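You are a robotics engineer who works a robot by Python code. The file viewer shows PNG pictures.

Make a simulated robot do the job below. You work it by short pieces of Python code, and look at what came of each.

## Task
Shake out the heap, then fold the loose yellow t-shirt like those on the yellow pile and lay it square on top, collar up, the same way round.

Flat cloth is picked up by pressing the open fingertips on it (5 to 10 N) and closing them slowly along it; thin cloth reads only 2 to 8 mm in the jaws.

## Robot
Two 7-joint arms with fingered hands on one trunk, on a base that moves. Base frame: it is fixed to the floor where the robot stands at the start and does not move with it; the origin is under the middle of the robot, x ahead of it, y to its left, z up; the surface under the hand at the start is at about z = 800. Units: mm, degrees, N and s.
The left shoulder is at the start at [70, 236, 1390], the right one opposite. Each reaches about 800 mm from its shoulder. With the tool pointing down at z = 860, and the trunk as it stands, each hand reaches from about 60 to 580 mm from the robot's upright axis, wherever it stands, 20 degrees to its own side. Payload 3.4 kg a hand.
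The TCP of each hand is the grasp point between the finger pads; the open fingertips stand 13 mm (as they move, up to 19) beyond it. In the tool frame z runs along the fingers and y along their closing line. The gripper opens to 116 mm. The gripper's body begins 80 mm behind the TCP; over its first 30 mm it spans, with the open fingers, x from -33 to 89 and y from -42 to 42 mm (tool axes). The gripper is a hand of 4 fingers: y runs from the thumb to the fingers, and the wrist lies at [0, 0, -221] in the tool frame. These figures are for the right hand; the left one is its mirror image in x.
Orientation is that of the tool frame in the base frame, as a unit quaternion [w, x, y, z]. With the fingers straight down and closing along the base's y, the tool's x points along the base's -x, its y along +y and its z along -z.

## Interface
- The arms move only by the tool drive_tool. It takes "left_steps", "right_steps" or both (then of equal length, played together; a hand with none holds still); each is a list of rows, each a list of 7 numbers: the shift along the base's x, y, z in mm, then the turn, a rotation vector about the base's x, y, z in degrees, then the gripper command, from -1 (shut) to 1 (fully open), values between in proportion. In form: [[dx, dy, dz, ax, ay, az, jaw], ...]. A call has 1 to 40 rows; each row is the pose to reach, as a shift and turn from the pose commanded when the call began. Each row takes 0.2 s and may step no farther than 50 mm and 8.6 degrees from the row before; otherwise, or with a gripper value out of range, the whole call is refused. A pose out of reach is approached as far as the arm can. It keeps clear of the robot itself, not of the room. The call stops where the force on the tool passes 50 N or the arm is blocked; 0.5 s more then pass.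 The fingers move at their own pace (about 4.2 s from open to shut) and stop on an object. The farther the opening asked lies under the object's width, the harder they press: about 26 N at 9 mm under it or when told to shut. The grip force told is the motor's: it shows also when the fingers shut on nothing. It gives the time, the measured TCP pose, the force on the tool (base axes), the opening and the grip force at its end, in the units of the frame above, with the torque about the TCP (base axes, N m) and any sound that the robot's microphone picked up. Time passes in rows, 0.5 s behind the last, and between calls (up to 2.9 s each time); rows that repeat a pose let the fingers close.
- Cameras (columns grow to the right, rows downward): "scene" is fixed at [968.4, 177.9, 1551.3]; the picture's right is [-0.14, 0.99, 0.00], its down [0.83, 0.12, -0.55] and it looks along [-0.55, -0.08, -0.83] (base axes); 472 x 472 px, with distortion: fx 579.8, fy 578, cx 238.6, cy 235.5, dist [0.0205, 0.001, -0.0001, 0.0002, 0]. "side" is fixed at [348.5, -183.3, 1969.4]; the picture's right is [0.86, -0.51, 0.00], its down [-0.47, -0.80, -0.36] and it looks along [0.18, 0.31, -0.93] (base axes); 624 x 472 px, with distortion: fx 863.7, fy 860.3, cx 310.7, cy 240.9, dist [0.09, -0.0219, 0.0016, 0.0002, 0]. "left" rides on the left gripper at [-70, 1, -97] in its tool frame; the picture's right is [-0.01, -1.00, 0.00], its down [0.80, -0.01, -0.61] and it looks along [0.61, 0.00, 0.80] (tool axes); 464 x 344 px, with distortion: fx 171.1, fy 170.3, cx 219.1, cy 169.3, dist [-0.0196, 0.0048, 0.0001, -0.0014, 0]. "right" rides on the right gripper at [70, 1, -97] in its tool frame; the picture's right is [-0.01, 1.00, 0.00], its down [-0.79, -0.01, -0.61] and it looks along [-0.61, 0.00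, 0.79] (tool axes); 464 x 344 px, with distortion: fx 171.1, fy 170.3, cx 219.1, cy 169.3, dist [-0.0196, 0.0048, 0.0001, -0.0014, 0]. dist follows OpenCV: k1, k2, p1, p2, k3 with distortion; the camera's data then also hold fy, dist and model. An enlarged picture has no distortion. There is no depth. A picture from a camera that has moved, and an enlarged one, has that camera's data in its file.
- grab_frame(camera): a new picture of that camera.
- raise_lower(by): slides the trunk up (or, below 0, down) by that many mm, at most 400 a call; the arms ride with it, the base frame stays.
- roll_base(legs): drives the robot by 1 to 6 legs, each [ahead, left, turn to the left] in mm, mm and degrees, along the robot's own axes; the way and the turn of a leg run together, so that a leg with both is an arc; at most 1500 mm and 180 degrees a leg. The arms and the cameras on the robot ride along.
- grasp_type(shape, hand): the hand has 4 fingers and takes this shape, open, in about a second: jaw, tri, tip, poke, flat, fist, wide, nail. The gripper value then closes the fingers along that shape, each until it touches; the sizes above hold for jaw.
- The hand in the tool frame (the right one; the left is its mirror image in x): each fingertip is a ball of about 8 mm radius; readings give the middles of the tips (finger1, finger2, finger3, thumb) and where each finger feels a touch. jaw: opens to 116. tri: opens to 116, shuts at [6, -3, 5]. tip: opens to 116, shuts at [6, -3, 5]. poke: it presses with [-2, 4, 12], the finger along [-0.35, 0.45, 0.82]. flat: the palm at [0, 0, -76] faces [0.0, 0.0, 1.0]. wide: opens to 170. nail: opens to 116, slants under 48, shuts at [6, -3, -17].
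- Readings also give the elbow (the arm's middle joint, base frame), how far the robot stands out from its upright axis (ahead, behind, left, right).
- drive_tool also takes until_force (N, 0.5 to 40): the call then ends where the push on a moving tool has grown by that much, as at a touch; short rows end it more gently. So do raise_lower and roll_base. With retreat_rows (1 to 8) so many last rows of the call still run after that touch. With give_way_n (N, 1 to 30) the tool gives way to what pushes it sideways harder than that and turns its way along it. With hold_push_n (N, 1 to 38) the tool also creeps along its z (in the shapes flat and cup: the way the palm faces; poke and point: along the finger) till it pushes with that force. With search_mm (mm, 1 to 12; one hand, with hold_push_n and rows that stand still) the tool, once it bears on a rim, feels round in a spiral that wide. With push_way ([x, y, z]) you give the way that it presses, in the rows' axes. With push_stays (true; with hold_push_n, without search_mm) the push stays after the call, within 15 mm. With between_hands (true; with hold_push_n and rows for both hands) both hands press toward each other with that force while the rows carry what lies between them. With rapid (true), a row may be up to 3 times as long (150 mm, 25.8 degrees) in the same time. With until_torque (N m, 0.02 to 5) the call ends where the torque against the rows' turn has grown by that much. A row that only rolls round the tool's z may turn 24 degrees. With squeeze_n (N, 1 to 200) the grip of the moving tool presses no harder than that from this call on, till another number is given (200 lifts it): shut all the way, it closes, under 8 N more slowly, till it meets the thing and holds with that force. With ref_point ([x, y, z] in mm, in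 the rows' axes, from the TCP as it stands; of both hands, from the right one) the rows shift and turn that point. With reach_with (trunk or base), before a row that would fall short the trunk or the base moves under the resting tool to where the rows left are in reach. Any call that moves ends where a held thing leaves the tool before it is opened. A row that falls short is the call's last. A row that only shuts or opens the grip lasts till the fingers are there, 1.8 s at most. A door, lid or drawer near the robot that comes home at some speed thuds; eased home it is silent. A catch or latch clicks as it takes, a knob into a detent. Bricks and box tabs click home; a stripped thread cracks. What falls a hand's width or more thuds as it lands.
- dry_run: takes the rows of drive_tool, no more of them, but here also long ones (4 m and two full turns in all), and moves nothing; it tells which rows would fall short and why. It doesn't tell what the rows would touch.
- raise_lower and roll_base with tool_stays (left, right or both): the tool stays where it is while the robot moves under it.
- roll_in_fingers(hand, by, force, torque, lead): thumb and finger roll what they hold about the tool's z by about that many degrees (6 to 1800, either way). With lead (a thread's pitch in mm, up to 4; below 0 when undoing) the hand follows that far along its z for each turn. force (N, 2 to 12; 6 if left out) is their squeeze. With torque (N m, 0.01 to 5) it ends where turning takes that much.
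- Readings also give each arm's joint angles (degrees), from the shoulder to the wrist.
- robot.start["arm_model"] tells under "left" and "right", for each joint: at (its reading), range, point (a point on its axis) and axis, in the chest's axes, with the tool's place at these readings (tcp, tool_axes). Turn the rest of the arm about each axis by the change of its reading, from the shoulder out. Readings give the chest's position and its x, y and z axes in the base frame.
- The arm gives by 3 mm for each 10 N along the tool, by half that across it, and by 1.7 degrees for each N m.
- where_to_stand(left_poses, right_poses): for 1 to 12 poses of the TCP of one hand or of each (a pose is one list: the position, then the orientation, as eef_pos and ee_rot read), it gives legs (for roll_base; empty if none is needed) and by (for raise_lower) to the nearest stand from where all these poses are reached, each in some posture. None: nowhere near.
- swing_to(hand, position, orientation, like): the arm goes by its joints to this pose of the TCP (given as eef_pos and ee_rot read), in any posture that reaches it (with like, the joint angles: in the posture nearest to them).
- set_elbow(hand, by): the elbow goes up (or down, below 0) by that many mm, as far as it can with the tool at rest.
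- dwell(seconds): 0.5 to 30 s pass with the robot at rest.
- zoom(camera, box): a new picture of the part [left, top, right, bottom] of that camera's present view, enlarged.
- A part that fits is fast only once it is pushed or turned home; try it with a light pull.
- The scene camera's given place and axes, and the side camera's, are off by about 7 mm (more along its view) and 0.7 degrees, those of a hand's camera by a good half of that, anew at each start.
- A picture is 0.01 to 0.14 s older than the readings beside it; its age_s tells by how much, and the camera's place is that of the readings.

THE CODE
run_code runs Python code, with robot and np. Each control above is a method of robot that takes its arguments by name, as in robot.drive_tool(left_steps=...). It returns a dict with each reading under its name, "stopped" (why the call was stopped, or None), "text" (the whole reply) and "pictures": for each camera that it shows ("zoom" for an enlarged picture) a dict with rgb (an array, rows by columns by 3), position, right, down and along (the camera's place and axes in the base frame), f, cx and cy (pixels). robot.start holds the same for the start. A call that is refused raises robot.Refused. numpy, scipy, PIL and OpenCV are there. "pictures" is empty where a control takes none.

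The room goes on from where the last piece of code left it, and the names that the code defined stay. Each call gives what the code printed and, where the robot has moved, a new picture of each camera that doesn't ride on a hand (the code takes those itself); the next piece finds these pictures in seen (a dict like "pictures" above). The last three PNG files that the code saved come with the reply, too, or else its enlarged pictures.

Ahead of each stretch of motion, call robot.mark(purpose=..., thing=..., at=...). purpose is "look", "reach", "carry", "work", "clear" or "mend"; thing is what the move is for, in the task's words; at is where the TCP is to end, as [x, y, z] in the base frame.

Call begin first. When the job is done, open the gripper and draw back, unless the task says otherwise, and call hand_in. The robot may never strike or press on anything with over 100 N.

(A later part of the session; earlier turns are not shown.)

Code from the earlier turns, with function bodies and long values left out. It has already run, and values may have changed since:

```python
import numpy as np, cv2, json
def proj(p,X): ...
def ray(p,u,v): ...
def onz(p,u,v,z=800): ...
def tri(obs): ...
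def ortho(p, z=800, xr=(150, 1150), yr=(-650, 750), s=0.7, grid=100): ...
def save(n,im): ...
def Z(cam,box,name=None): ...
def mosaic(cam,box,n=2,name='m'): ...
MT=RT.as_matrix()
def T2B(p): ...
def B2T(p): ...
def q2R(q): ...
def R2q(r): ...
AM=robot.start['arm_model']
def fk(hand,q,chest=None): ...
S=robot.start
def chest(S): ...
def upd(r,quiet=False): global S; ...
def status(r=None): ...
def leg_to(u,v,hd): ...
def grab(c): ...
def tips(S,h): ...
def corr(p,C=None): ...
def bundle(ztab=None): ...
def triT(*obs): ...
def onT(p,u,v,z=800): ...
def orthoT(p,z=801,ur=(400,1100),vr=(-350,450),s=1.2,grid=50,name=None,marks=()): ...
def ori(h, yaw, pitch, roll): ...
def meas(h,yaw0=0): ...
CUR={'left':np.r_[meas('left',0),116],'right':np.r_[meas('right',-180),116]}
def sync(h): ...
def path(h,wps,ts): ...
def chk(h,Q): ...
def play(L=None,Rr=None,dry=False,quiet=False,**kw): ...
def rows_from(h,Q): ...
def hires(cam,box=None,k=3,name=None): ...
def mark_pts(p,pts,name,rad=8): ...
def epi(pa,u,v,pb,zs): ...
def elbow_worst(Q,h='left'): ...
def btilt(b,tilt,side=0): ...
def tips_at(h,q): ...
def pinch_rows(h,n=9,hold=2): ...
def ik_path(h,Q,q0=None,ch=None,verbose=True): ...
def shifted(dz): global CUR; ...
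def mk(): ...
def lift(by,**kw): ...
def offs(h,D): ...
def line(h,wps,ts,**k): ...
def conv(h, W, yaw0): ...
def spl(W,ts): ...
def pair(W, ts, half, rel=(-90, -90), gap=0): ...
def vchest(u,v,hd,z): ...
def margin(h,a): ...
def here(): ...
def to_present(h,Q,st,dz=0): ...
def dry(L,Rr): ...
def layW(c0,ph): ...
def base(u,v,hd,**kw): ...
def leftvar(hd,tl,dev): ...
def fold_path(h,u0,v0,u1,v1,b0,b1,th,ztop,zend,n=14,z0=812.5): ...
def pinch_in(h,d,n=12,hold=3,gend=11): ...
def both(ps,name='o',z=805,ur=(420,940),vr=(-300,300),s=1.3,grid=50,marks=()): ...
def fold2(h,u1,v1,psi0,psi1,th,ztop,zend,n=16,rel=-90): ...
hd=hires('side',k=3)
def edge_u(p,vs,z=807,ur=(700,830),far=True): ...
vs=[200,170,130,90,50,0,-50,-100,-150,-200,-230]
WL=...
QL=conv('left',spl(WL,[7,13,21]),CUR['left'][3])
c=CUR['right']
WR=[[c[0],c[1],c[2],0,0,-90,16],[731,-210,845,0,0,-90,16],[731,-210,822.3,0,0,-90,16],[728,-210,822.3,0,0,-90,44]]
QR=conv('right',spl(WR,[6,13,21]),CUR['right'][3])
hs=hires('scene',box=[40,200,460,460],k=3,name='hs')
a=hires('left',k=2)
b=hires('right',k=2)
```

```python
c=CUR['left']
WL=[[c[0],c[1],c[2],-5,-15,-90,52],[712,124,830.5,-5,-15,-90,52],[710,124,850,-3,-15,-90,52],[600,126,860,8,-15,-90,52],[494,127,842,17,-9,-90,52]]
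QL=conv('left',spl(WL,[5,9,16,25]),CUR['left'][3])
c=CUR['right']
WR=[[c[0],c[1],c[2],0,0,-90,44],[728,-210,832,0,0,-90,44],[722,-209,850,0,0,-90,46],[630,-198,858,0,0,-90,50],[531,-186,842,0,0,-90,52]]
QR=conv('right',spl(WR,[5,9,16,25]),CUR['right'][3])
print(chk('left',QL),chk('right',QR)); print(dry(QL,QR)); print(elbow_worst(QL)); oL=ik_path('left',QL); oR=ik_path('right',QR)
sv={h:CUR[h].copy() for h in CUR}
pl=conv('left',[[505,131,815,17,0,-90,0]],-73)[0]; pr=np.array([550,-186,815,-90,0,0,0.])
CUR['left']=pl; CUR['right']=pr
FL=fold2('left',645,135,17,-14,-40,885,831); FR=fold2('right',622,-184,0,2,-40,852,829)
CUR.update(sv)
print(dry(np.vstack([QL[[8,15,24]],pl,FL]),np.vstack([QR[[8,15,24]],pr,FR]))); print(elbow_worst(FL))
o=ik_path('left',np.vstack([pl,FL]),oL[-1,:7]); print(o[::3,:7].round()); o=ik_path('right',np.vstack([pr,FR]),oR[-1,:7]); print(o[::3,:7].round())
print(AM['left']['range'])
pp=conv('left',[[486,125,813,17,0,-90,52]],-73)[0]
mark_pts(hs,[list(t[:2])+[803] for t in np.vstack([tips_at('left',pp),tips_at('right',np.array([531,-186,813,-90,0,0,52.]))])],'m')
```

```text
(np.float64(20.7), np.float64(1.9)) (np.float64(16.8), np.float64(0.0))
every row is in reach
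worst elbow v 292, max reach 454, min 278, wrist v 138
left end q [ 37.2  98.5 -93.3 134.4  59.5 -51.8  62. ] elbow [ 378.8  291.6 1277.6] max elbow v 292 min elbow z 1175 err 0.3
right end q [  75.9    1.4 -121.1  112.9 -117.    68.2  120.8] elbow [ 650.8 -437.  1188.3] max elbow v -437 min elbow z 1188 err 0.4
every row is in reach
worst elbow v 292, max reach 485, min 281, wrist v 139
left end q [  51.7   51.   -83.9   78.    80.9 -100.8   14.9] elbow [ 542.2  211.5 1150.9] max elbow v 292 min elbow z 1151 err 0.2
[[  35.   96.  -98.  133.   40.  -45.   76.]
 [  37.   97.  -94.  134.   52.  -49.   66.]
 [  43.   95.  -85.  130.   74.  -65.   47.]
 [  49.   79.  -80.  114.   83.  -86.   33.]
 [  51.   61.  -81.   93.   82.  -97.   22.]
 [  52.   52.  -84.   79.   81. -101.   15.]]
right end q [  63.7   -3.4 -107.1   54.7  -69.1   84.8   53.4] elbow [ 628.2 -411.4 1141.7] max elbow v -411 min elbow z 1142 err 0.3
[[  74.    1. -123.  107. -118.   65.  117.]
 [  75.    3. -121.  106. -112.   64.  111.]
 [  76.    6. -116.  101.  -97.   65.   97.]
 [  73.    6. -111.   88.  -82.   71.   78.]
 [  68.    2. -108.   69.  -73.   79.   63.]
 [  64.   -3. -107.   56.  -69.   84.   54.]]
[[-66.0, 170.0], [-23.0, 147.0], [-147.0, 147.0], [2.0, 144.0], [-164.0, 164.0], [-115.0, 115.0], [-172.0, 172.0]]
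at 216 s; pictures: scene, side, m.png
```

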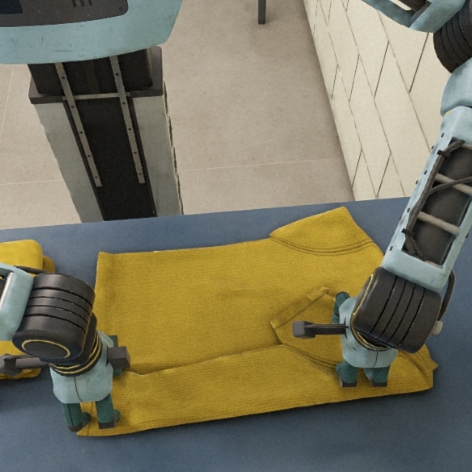

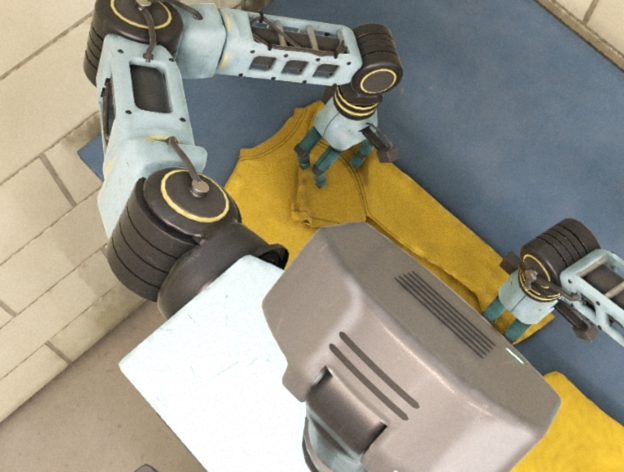

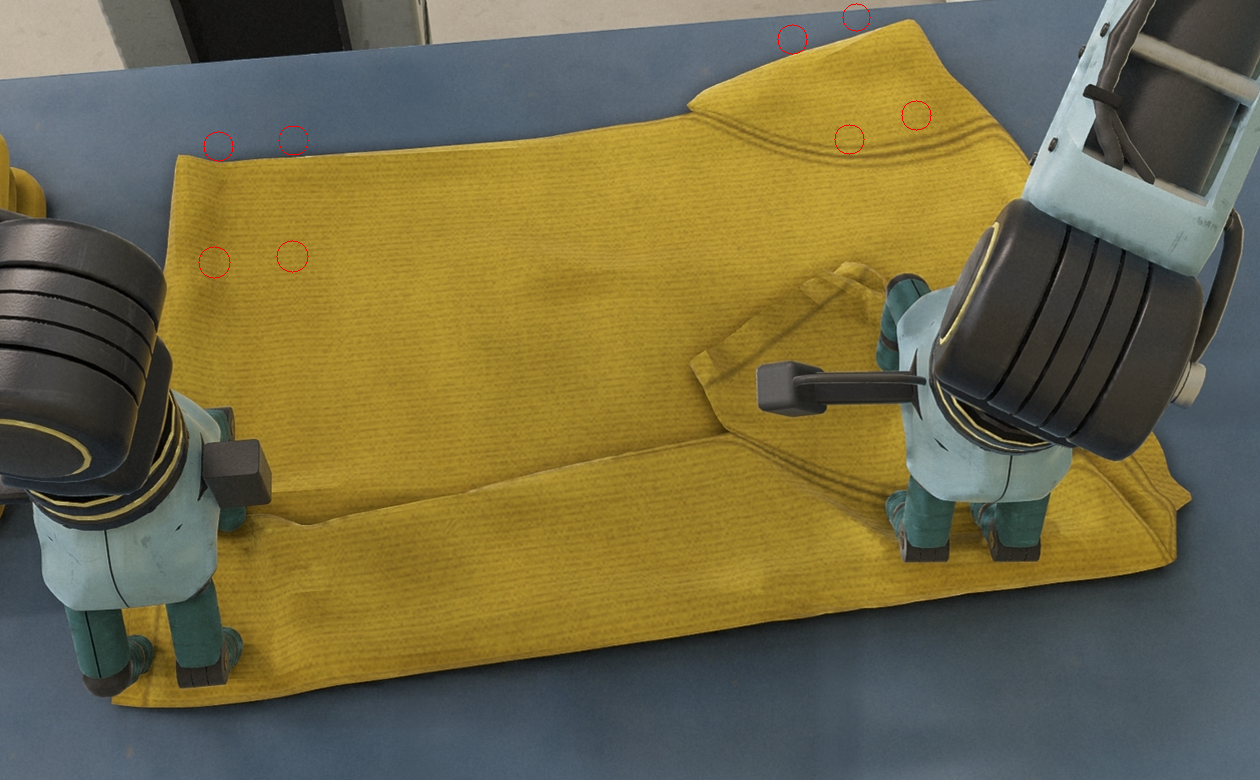

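```python
r=play(QL[:5],QR[:5],quiet=True)
robot.mark(purpose='reach',thing='yellow t-shirt, near sleeve and near hem edge',at=T2B([488,126,813]).tolist())
r=play(QL[5:],QR[5:])
hs=hires('scene',box=[40,180,460,460],k=3,name='hs')
a=hires('left',k=2); b=hires('right',k=2)
save('hands',np.hstack([a['rgb'],b['rgb']]))
print(vs); print(np.array(edge_u(hs,vs))); print(np.array(edge_u(hs,vs,803,(430,600),False)))
orthoT(hs,806,(430,820),(-290,270),2.0,50,name='o');
```

```text
["left joints allow a turn about the tool's z of: [190.0, -150.0]", "right joints allow a turn about the tool's z of: [90.0, -250.0]"]
t 222.5 stopped None | base [358.3, -142.9, 13.0] T [ 320.6 -218.  1268. ]
left T [494.2 127.1 838.9] z [-0.15, -0.05, -0.99] y [0.94, 0.29, -0.16] F [0.3, -0.1, 0.0] gap 51.5 gf 0.0 elbowT [ 381.2  290.7 1277. ] q [33.9, 98.4, -90.6, 134.5, 58.8, -51.2, 63.1]
right T [ 531.4 -186.5  839.8] z [-0.0, -0.01, -1.0] y [-1.0, 0.0, 0.0] F [0.4, 0.1, 0.0] gap 51.2 gf 0.0 elbowT [ 651.5 -436.7 1186. ] q [75.7, 1.2, -121.1, 112.9, -117.0, 68.6, 121.0]
   left joints allow a turn about the tool's z of : [230.0, -110.0]
   right joints allow a turn about the tool's z of : [90.0, -250.0]
["left joints allow a turn about the tool's z of: [230.0, -110.0]", "right joints allow a turn about the tool's z of: [90.0, -250.0]"]
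[200, 170, 130, 90, 50, 0, -50, -100, -150, -200, -230]
[766.5 767.5 769.  770.  770.  772.5 773.5 775.  776.5 778.5 775.5]
[535.5 471.  460.  470.  484.5 504.  508.5 508.5 508.  507.  565.5]
at 222 s; pictures: scene, side, hs.png, hands.png, o.png
```

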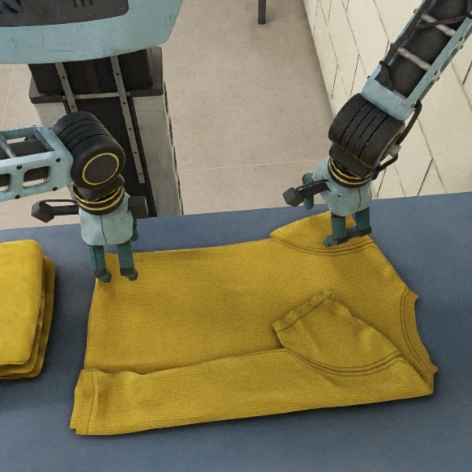

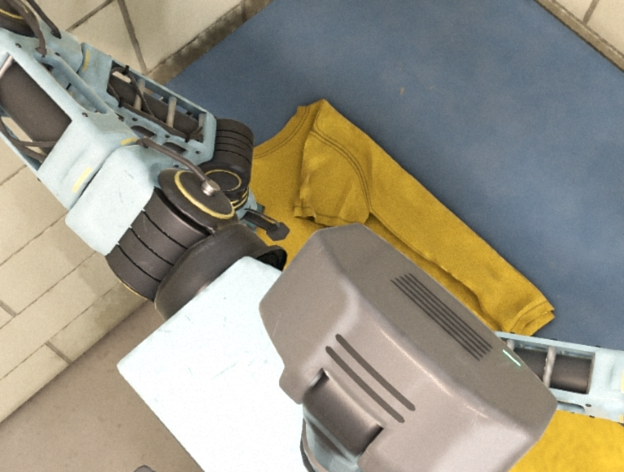

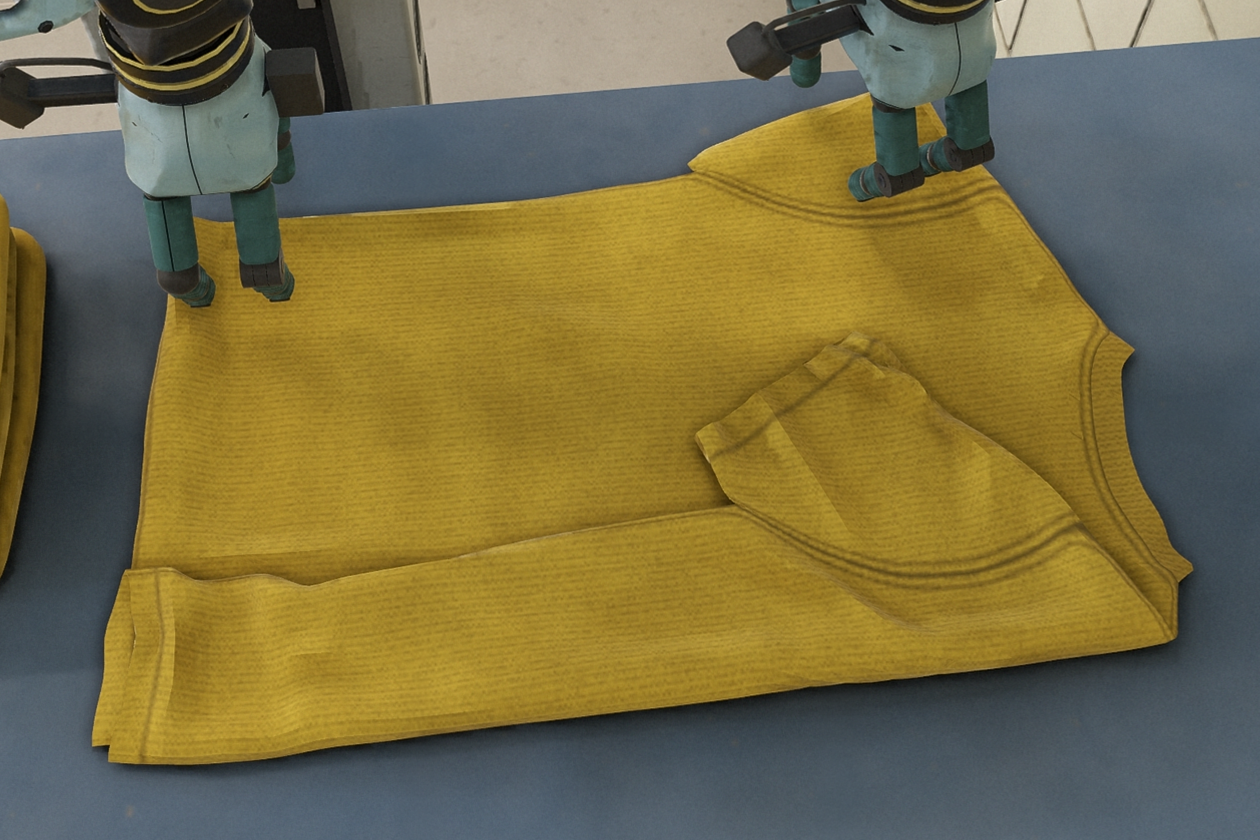

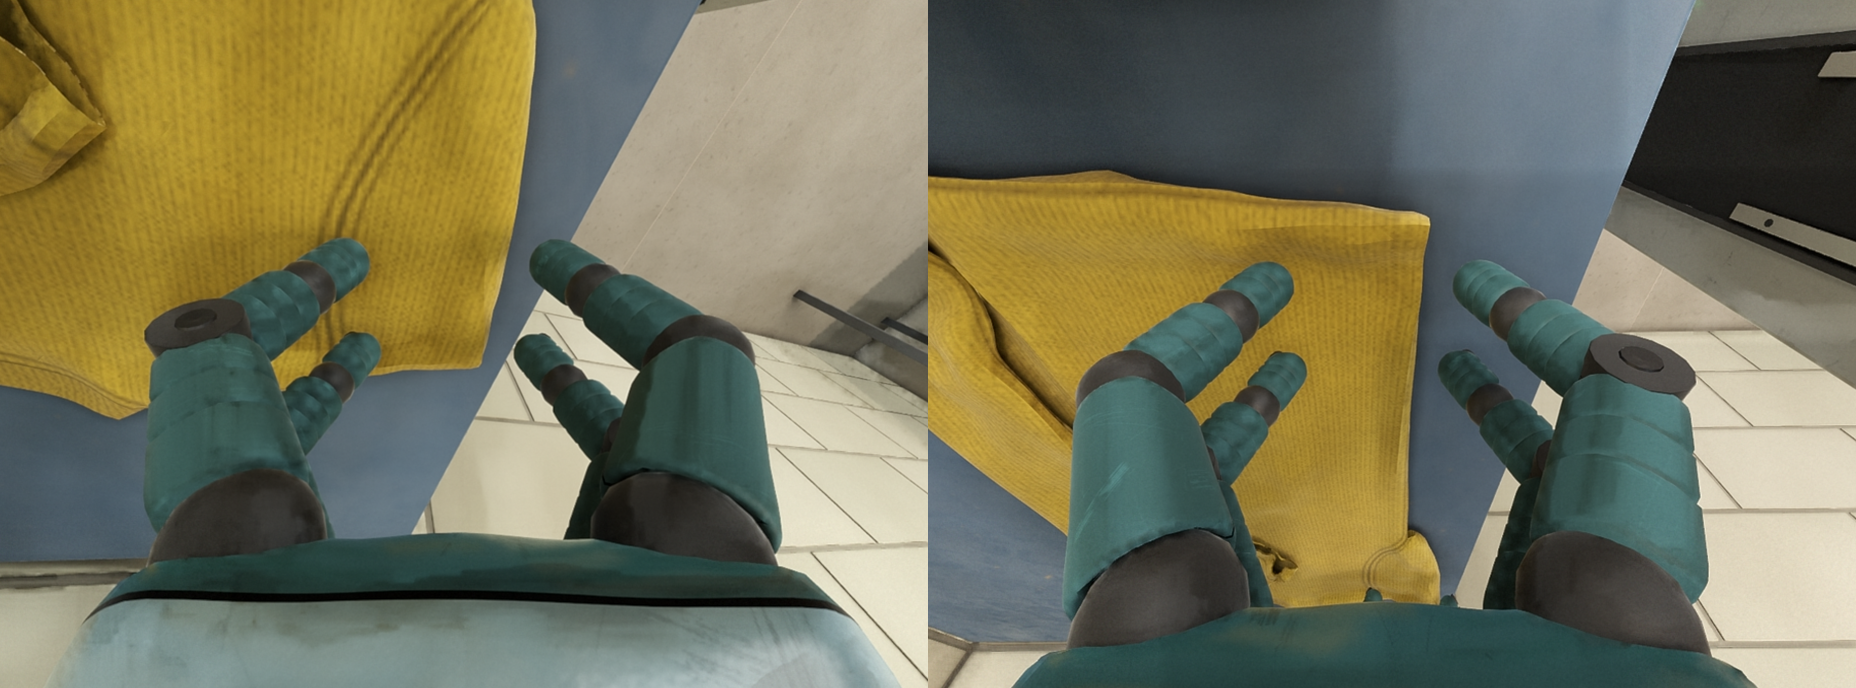

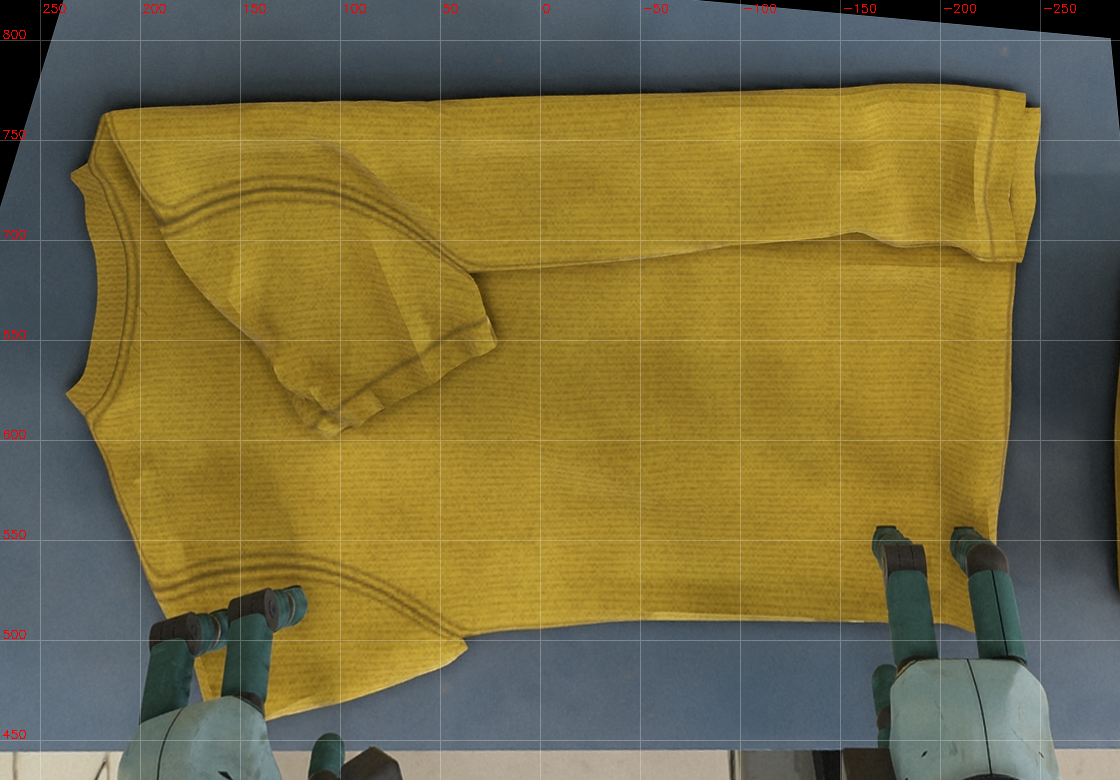

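```python
ppL=conv('left',[[488,125,815,17,0,-90,52]],-73)[0]; ppR=np.array([532,-186,815,-90,0,0,52.])
mark_pts(a,[list(t[:2])+[803] for t in tips_at('left',ppL)],'ma'); mark_pts(b,[list(t[:2])+[803] for t in tips_at('right',ppR)],'mb')
print(np.round(tips_at('left',ppL)))
print('table edge',onT(a,700,0,801),onT(a,480,380,801),onT(a,412,533,801)); print('sleeve',onT(a,482,368,805),onT(a,497,280,805),onT(a,525,130,805))
print('hem',onT(b,500,218,806),onT(b,490,330,804),onT(b,481,450,804))
```

```text
[[515. 153. 811.]
 [526. 117. 811.]
 [461.  97. 811.]
 [450. 133. 811.]]
table edge [443.1  21.4 801. ] [451.7 182.6 801. ] [443.3 360.2 801. ]
sleeve [456.4 170.8 805. ] [469.2 121.8 805. ] [482.4  67.9 805. ]
hem [ 510.5 -213.4  806. ] [ 509.9 -160.5  804. ] [508.3 -66.6 804. ]
at 222 s; pictures: ma.png, mb.png
```

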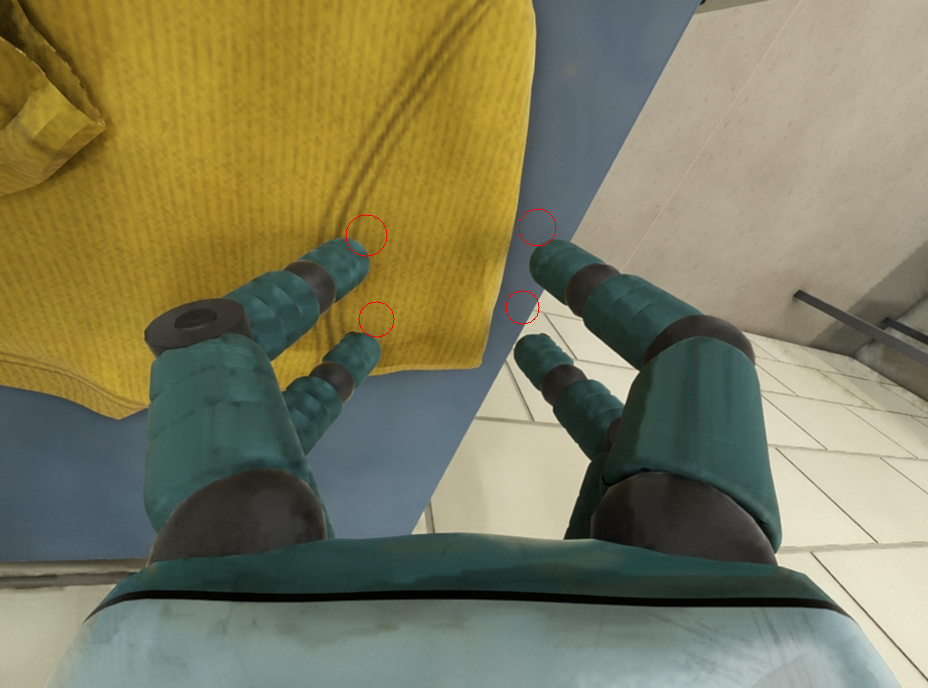

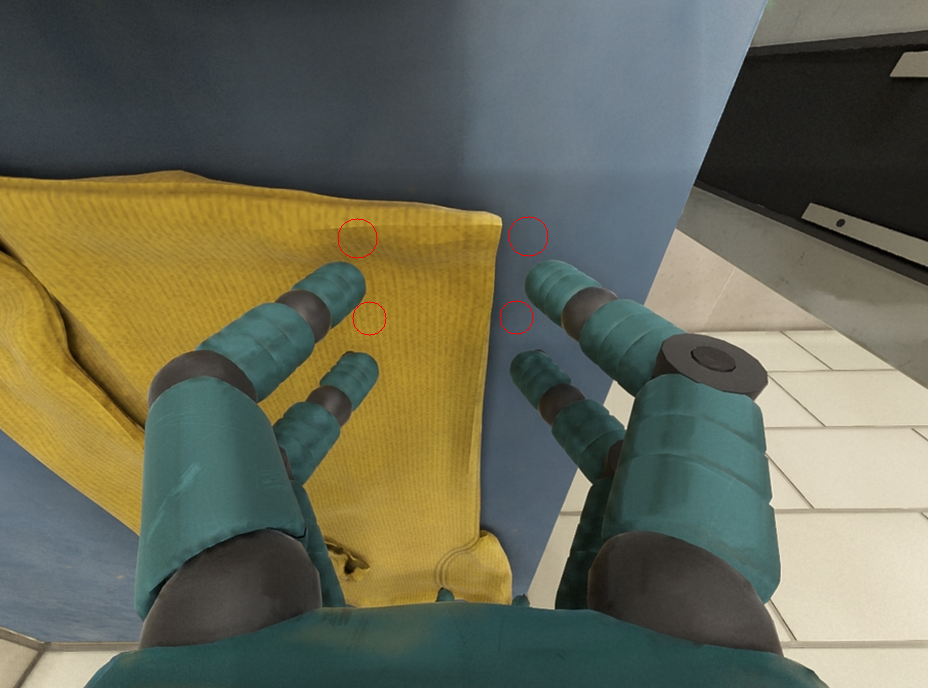

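```python
c=CUR['left']
QL=conv('left',spl([[c[0],c[1],c[2],17,-9,-90,52],[492,126,826,17,-1,-90,52],[492,126,816,17,0,-90,52]],[5,10]),c[3])
c=CUR['right']
QR=conv('right',spl([[c[0],c[1],c[2],0,0,-90,52],[534,-184,826,0,0,-90,51],[534,-184,815,0,0,-90,51]],[5,10]),c[3])
r=play(QL,QR)
for h in ('left','right'): print(np.round([B2T(t) for t in tips(S,h)],1).tolist(), S.get(h+'_touch'))
a=hires('left',k=2); b=hires('right',k=2)
save('hands',np.hstack([a['rgb'],b['rgb']]))
```

```text
t 224.9 stopped None | base [358.2, -142.9, 13.0] T [ 319.1 -218.8 1269. ]
left T [491.7 126.  814.8] z [0.0, 0.0, -1.0] y [0.95, 0.3, 0.0] F [-0.3, -0.3, 5.3] gap 51.7 gf 0.1 elbowT [ 384.3  291.  1269. ] q [30.4, 96.2, -96.4, 134.8, 35.1, -44.8, 79.9]
right T [ 534.1 -184.5  815. ] z [0.01, -0.01, -1.0] y [-1.0, 0.0, -0.01] F [0.2, -1.9, 9.0] gap 51.2 gf 0.0 elbowT [ 646.  -429.3 1175. ] q [73.3, -0.6, -123.8, 108.1, -118.9, 66.2, 120.4]
   left joints allow a turn about the tool's z of : [250.0, -90.0]
   right joints allow a turn about the tool's z of : [90.0, -300.0]
["left joints allow a turn about the tool's z of: [250.0, -90.0]", "right joints allow a turn about the tool's z of: [90.0, -300.0]"]
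[[529.9, 118.9, 810.8], [518.9, 154.2, 810.1], [453.8, 133.5, 809.8], [464.9, 98.1, 809.8]] [None, [23.0, 7.9, 11.6], None, None]
[[501.2, -204.0, 812.0], [501.1, -165.0, 809.4], [569.5, -165.2, 809.5], [568.8, -203.5, 811.1]] None
at 225 s; pictures: scene, side, hands.png
```

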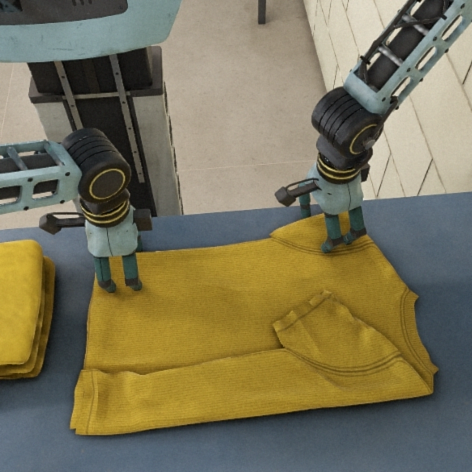

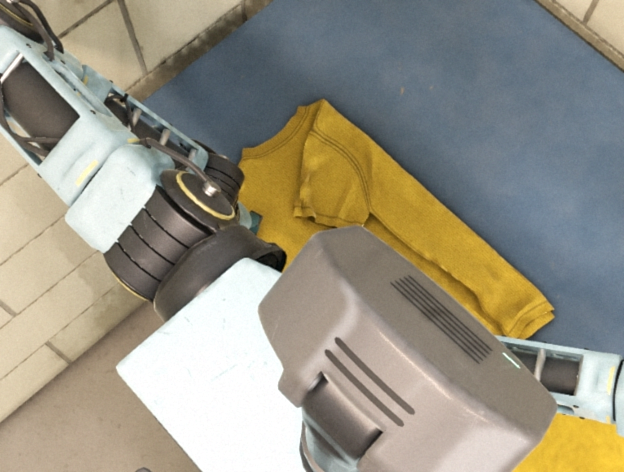

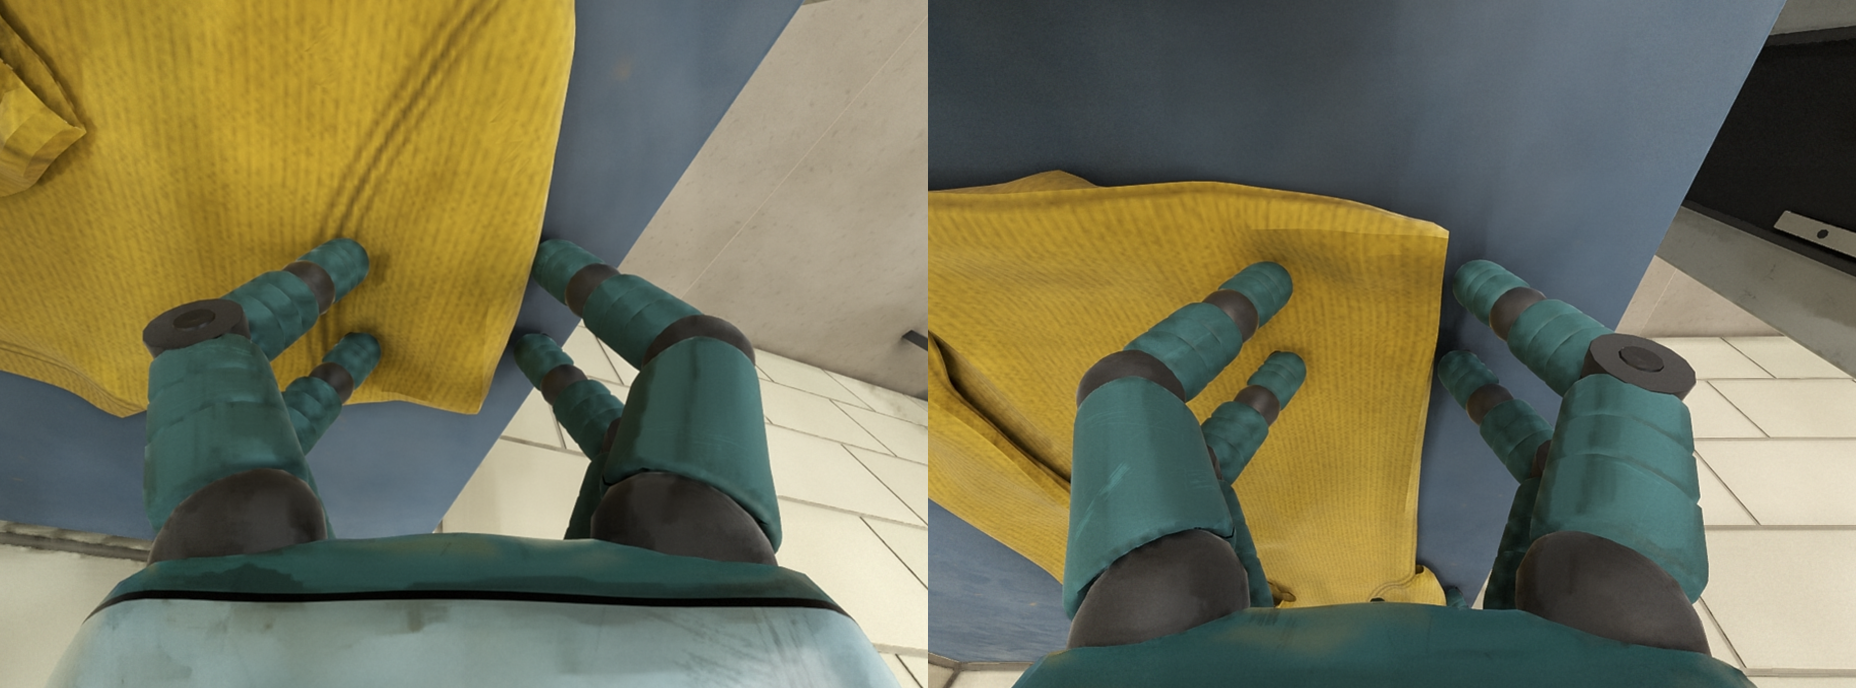

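```python
robot.mark(purpose='work',thing='yellow t-shirt, pinch the near side',at=T2B([512,132,815]).tolist())
QL=pinch_in('left',(0.956*1.1,0.292*1.1),gend=13); QR=pinch_in('right',(1.1,0),gend=11)
r=play(QL,QR,hold_push_n=6.5)
for h in ('left','right'): print(np.round([B2T(t) for t in tips(S,h)],1).tolist(), S.get(h+'_touch'))
hs=hires('scene',box=[40,180,460,460],k=3,name='hs')
a=hires('left',k=2); b=hires('right',k=2)
save('hands',np.hstack([a['rgb'],b['rgb']]))
print(vs); print(np.array(edge_u(hs,vs))); print(np.array(edge_u(hs,vs,803,(430,600),False)))
orthoT(hs,806,(430,820),(-290,270),2.0,50,name='o');
```

```text
t 228.1 stopped None | base [358.2, -142.9, 13.0] T [ 318.9 -218.9 1268.8]
left T [512.  131.9 812.2] z [-0.0, 0.0, -1.0] y [0.95, 0.3, -0.0] F [-2.4, -1.7, 8.0] gap 15.6 gf 25.8 elbowT [ 389.4  290.9 1262. ] q [31.7, 94.6, -93.8, 131.9, 41.0, -45.6, 75.4]
right T [ 554.9 -184.1  813.3] z [-0.0, -0.01, -1.0] y [-1.0, 0.0, 0.0] F [-2.1, -0.3, 5.7] gap 13.8 gf 26.1 elbowT [ 647.6 -435.8 1178. ] q [73.9, 0.8, -123.0, 105.5, -116.7, 64.7, 115.7]
   left_mean force : [-1.98, -1.49, 7.09]
   right_mean force : [-1.53, -0.52, 6.32]
   left joints allow a turn about the tool's z of : [250.0, -90.0]
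   right joints allow a turn about the tool's z of : [90.0, -270.0]
['left_mean force: [-1.98, -1.49, 7.09]', 'right_mean force: [-1.53, -0.52, 6.32]', "left joints allow a turn about the tool's z of: [250.0, -90.0]", "right joints allow a turn about the tool's z of: [90.0, -270.0]"]
[[522.9, 115.4, 811.5], [514.1, 152.5, 811.3], [498.1, 147.8, 809.9], [505.7, 110.4, 809.8]] [None, [23.0, 7.9, 11.6], None, None]
[[548.8, -202.7, 812.5], [546.5, -165.0, 811.6], [562.7, -165.3, 810.9], [565.0, -203.4, 811.2]] None
[200, 170, 130, 90, 50, 0, -50, -100, -150, -200, -230]
[751.  752.5 755.  757.  758.5 762.5 765.5 767.5 769.  771.  768. ]
[525.5 488.  489.5 499.5 499.5 507.  512.  523.5 540.5 453.5 430. ]
at 229 s; pictures: scene, side, hs.png, hands.png, o.png
```

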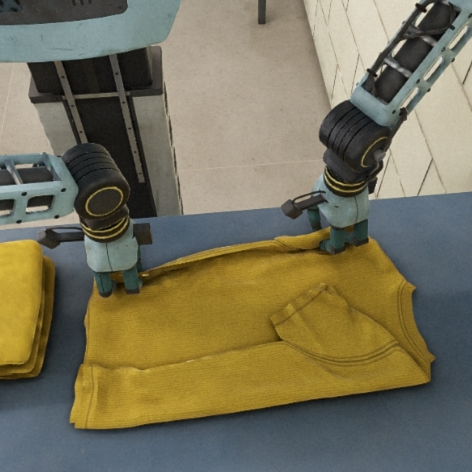

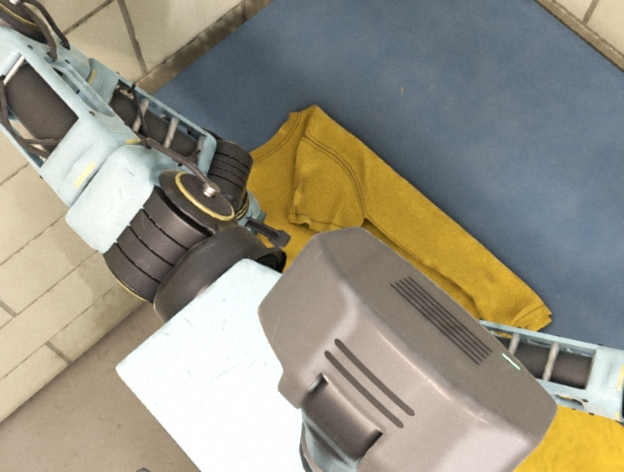

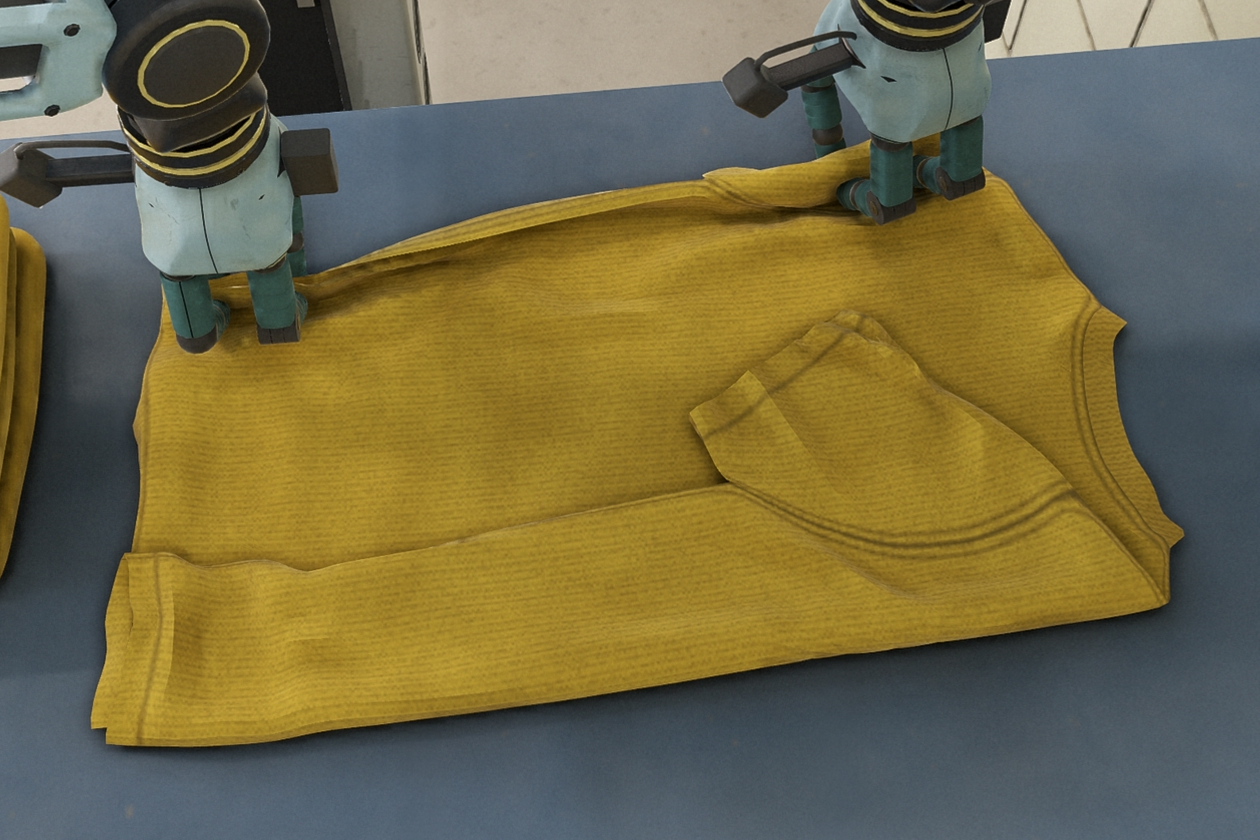

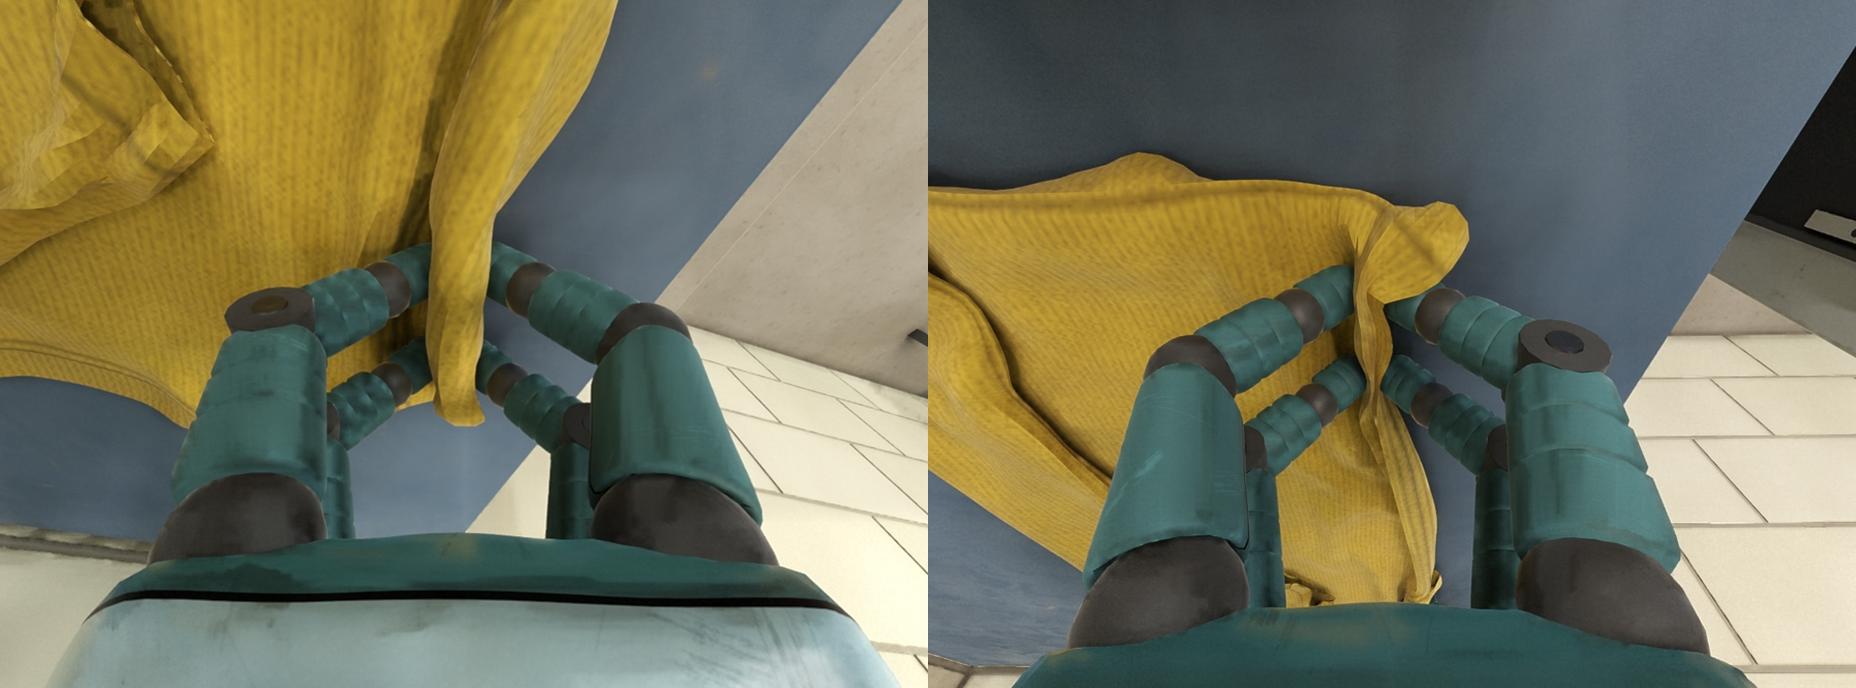

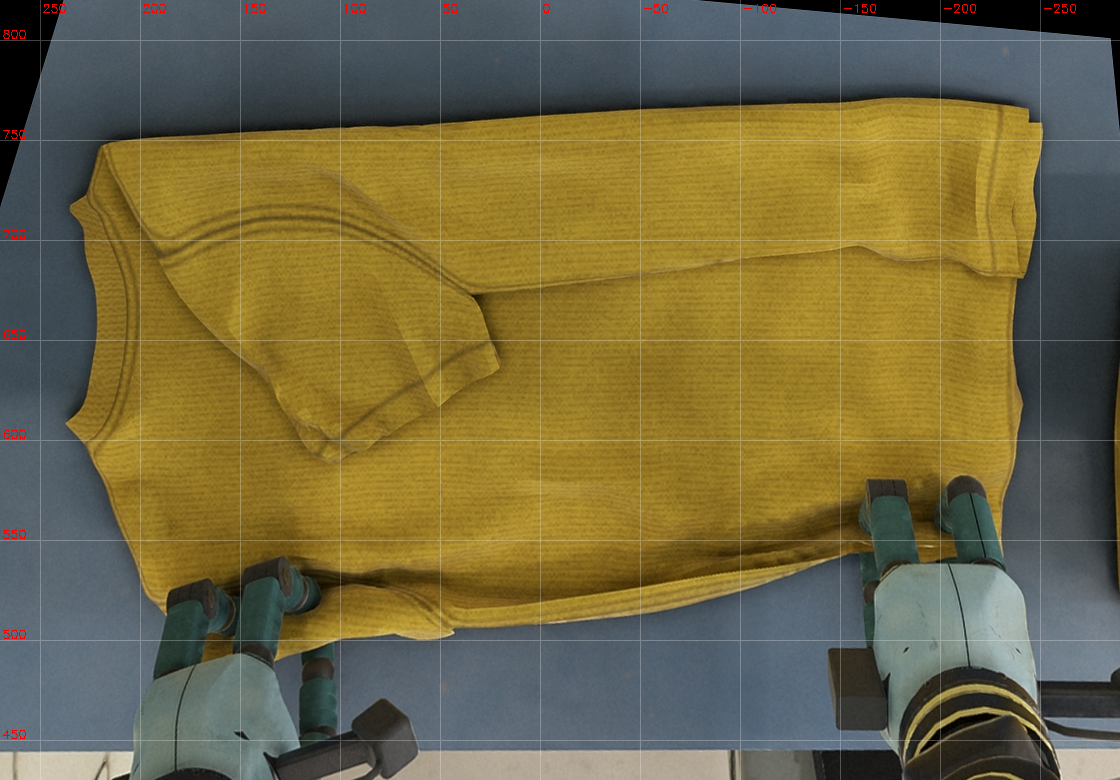

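```python
print(CUR)
for h in CUR: CUR[h][6]=0
FL=fold2('left',622,137,17,-11,-42,870,839,n=18); FR=fold2('right',607,-182,0,4,-42,846,831,n=18)
print(chk('left',FL),chk('right',FR)); print(dry(FL,FR)); print(FL[::3].round(), FR[::3].round())
```

```text
{'left': array([512. , 131.9, 812.2, -72.7,  -0.1,   0.1,   0. ]), 'right': array([ 554.9, -184.1,  813.3,  -90.1,   -0.1,   -0.5,    0. ])}
(np.float64(13.0), np.float64(4.7)) (np.float64(6.6), np.float64(3.5))
every row is in reach
[[ 512.  132.  814.  -73.   -0.   -0.    0.]
 [ 520.  132.  833.  -75.   -5.   -1.    0.]
 [ 544.  133.  860.  -81.  -14.   -2.    0.]
 [ 579.  135.  871.  -90.  -24.    0.    0.]
 [ 608.  136.  859.  -99.  -34.    5.    0.]
 [ 620.  137.  843. -104.  -40.    9.    0.]] [[ 555. -184.  814.  -90.   -0.   -0.    0.]
 [ 559. -184.  825.  -90.   -5.   -0.    0.]
 [ 570. -184.  840.  -89.  -14.   -0.    0.]
 [ 587. -183.  847.  -87.  -24.   -1.    0.]
 [ 600. -182.  841.  -86.  -34.   -2.    0.]
 [ 606. -182.  833.  -85.  -40.   -3.    0.]]
at 229 s; pictures: scene, side
```

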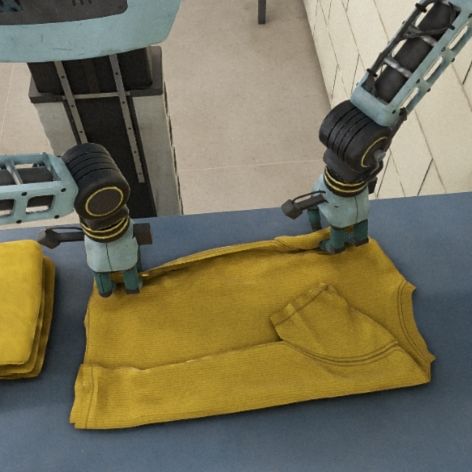

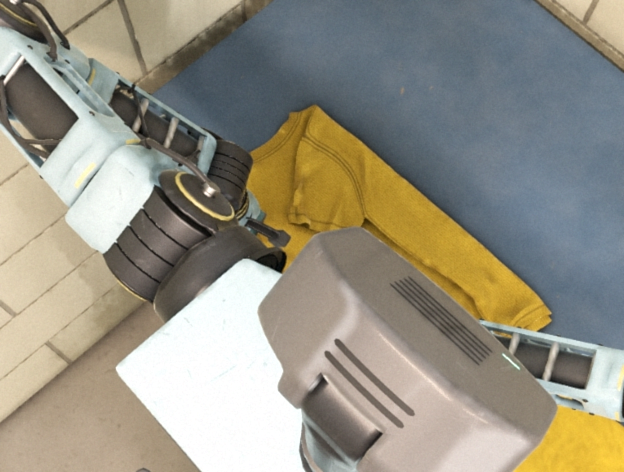

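```python
robot.mark(purpose='work',thing='yellow t-shirt, fold the near side in',at=T2B(FL[-1,:3]).tolist())
r=play(FL,FR)
hs=hires('scene',box=[40,180,460,460],k=3,name='hs')
a=hires('left',k=2); b=hires('right',k=2)
save('hands',np.hstack([a['rgb'],b['rgb']]))
print(vs); print(np.array(edge_u(hs,vs))); print(np.array(edge_u(hs,vs,810,(430,640),False)))
orthoT(hs,808,(430,820),(-290,270),2.0,50,name='o');
```

```text
t 233.0 stopped None | base [358.3, -142.9, 13.0] T [ 322.1 -218.1 1268.7]
left T [623.1 138.  836.4] z [-0.65, 0.13, -0.75] y [0.73, -0.14, -0.67] F [0.0, -1.1, -2.1] gap 15.3 gf 26.2 elbowT [ 525.7  223.5 1151. ] q [48.0, 54.8, -80.3, 83.1, 81.6, -102.4, 18.7]
right T [ 608.7 -181.9  828.5] z [-0.67, -0.04, -0.74] y [-0.74, -0.05, 0.67] F [1.3, -0.9, -0.5] gap 13.4 gf 25.2 elbowT [ 626.7 -410.5 1137. ] q [62.7, -3.7, -106.9, 55.8, -69.1, 86.0, 53.3]
   left joints allow a turn about the tool's z of : [190.0, -150.0]
   right joints allow a turn about the tool's z of : [120.0, -220.0]
["left joints allow a turn about the tool's z of: [190.0, -150.0]", "right joints allow a turn about the tool's z of: [120.0, -220.0]"]
[200, 170, 130, 90, 50, 0, -50, -100, -150, -200, -230]
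[751.  753.  755.  757.  758.5 762.5 765.5 767.5 769.  771.  768. ]
[None np.float64(563.5) np.float64(566.5) np.float64(567.0)
 np.float64(570.0) np.float64(570.5) np.float64(572.0) np.float64(573.5)
 np.float64(576.0) np.float64(611.5) None]
at 233 s; pictures: scene, side, hs.png, hands.png, o.png
```

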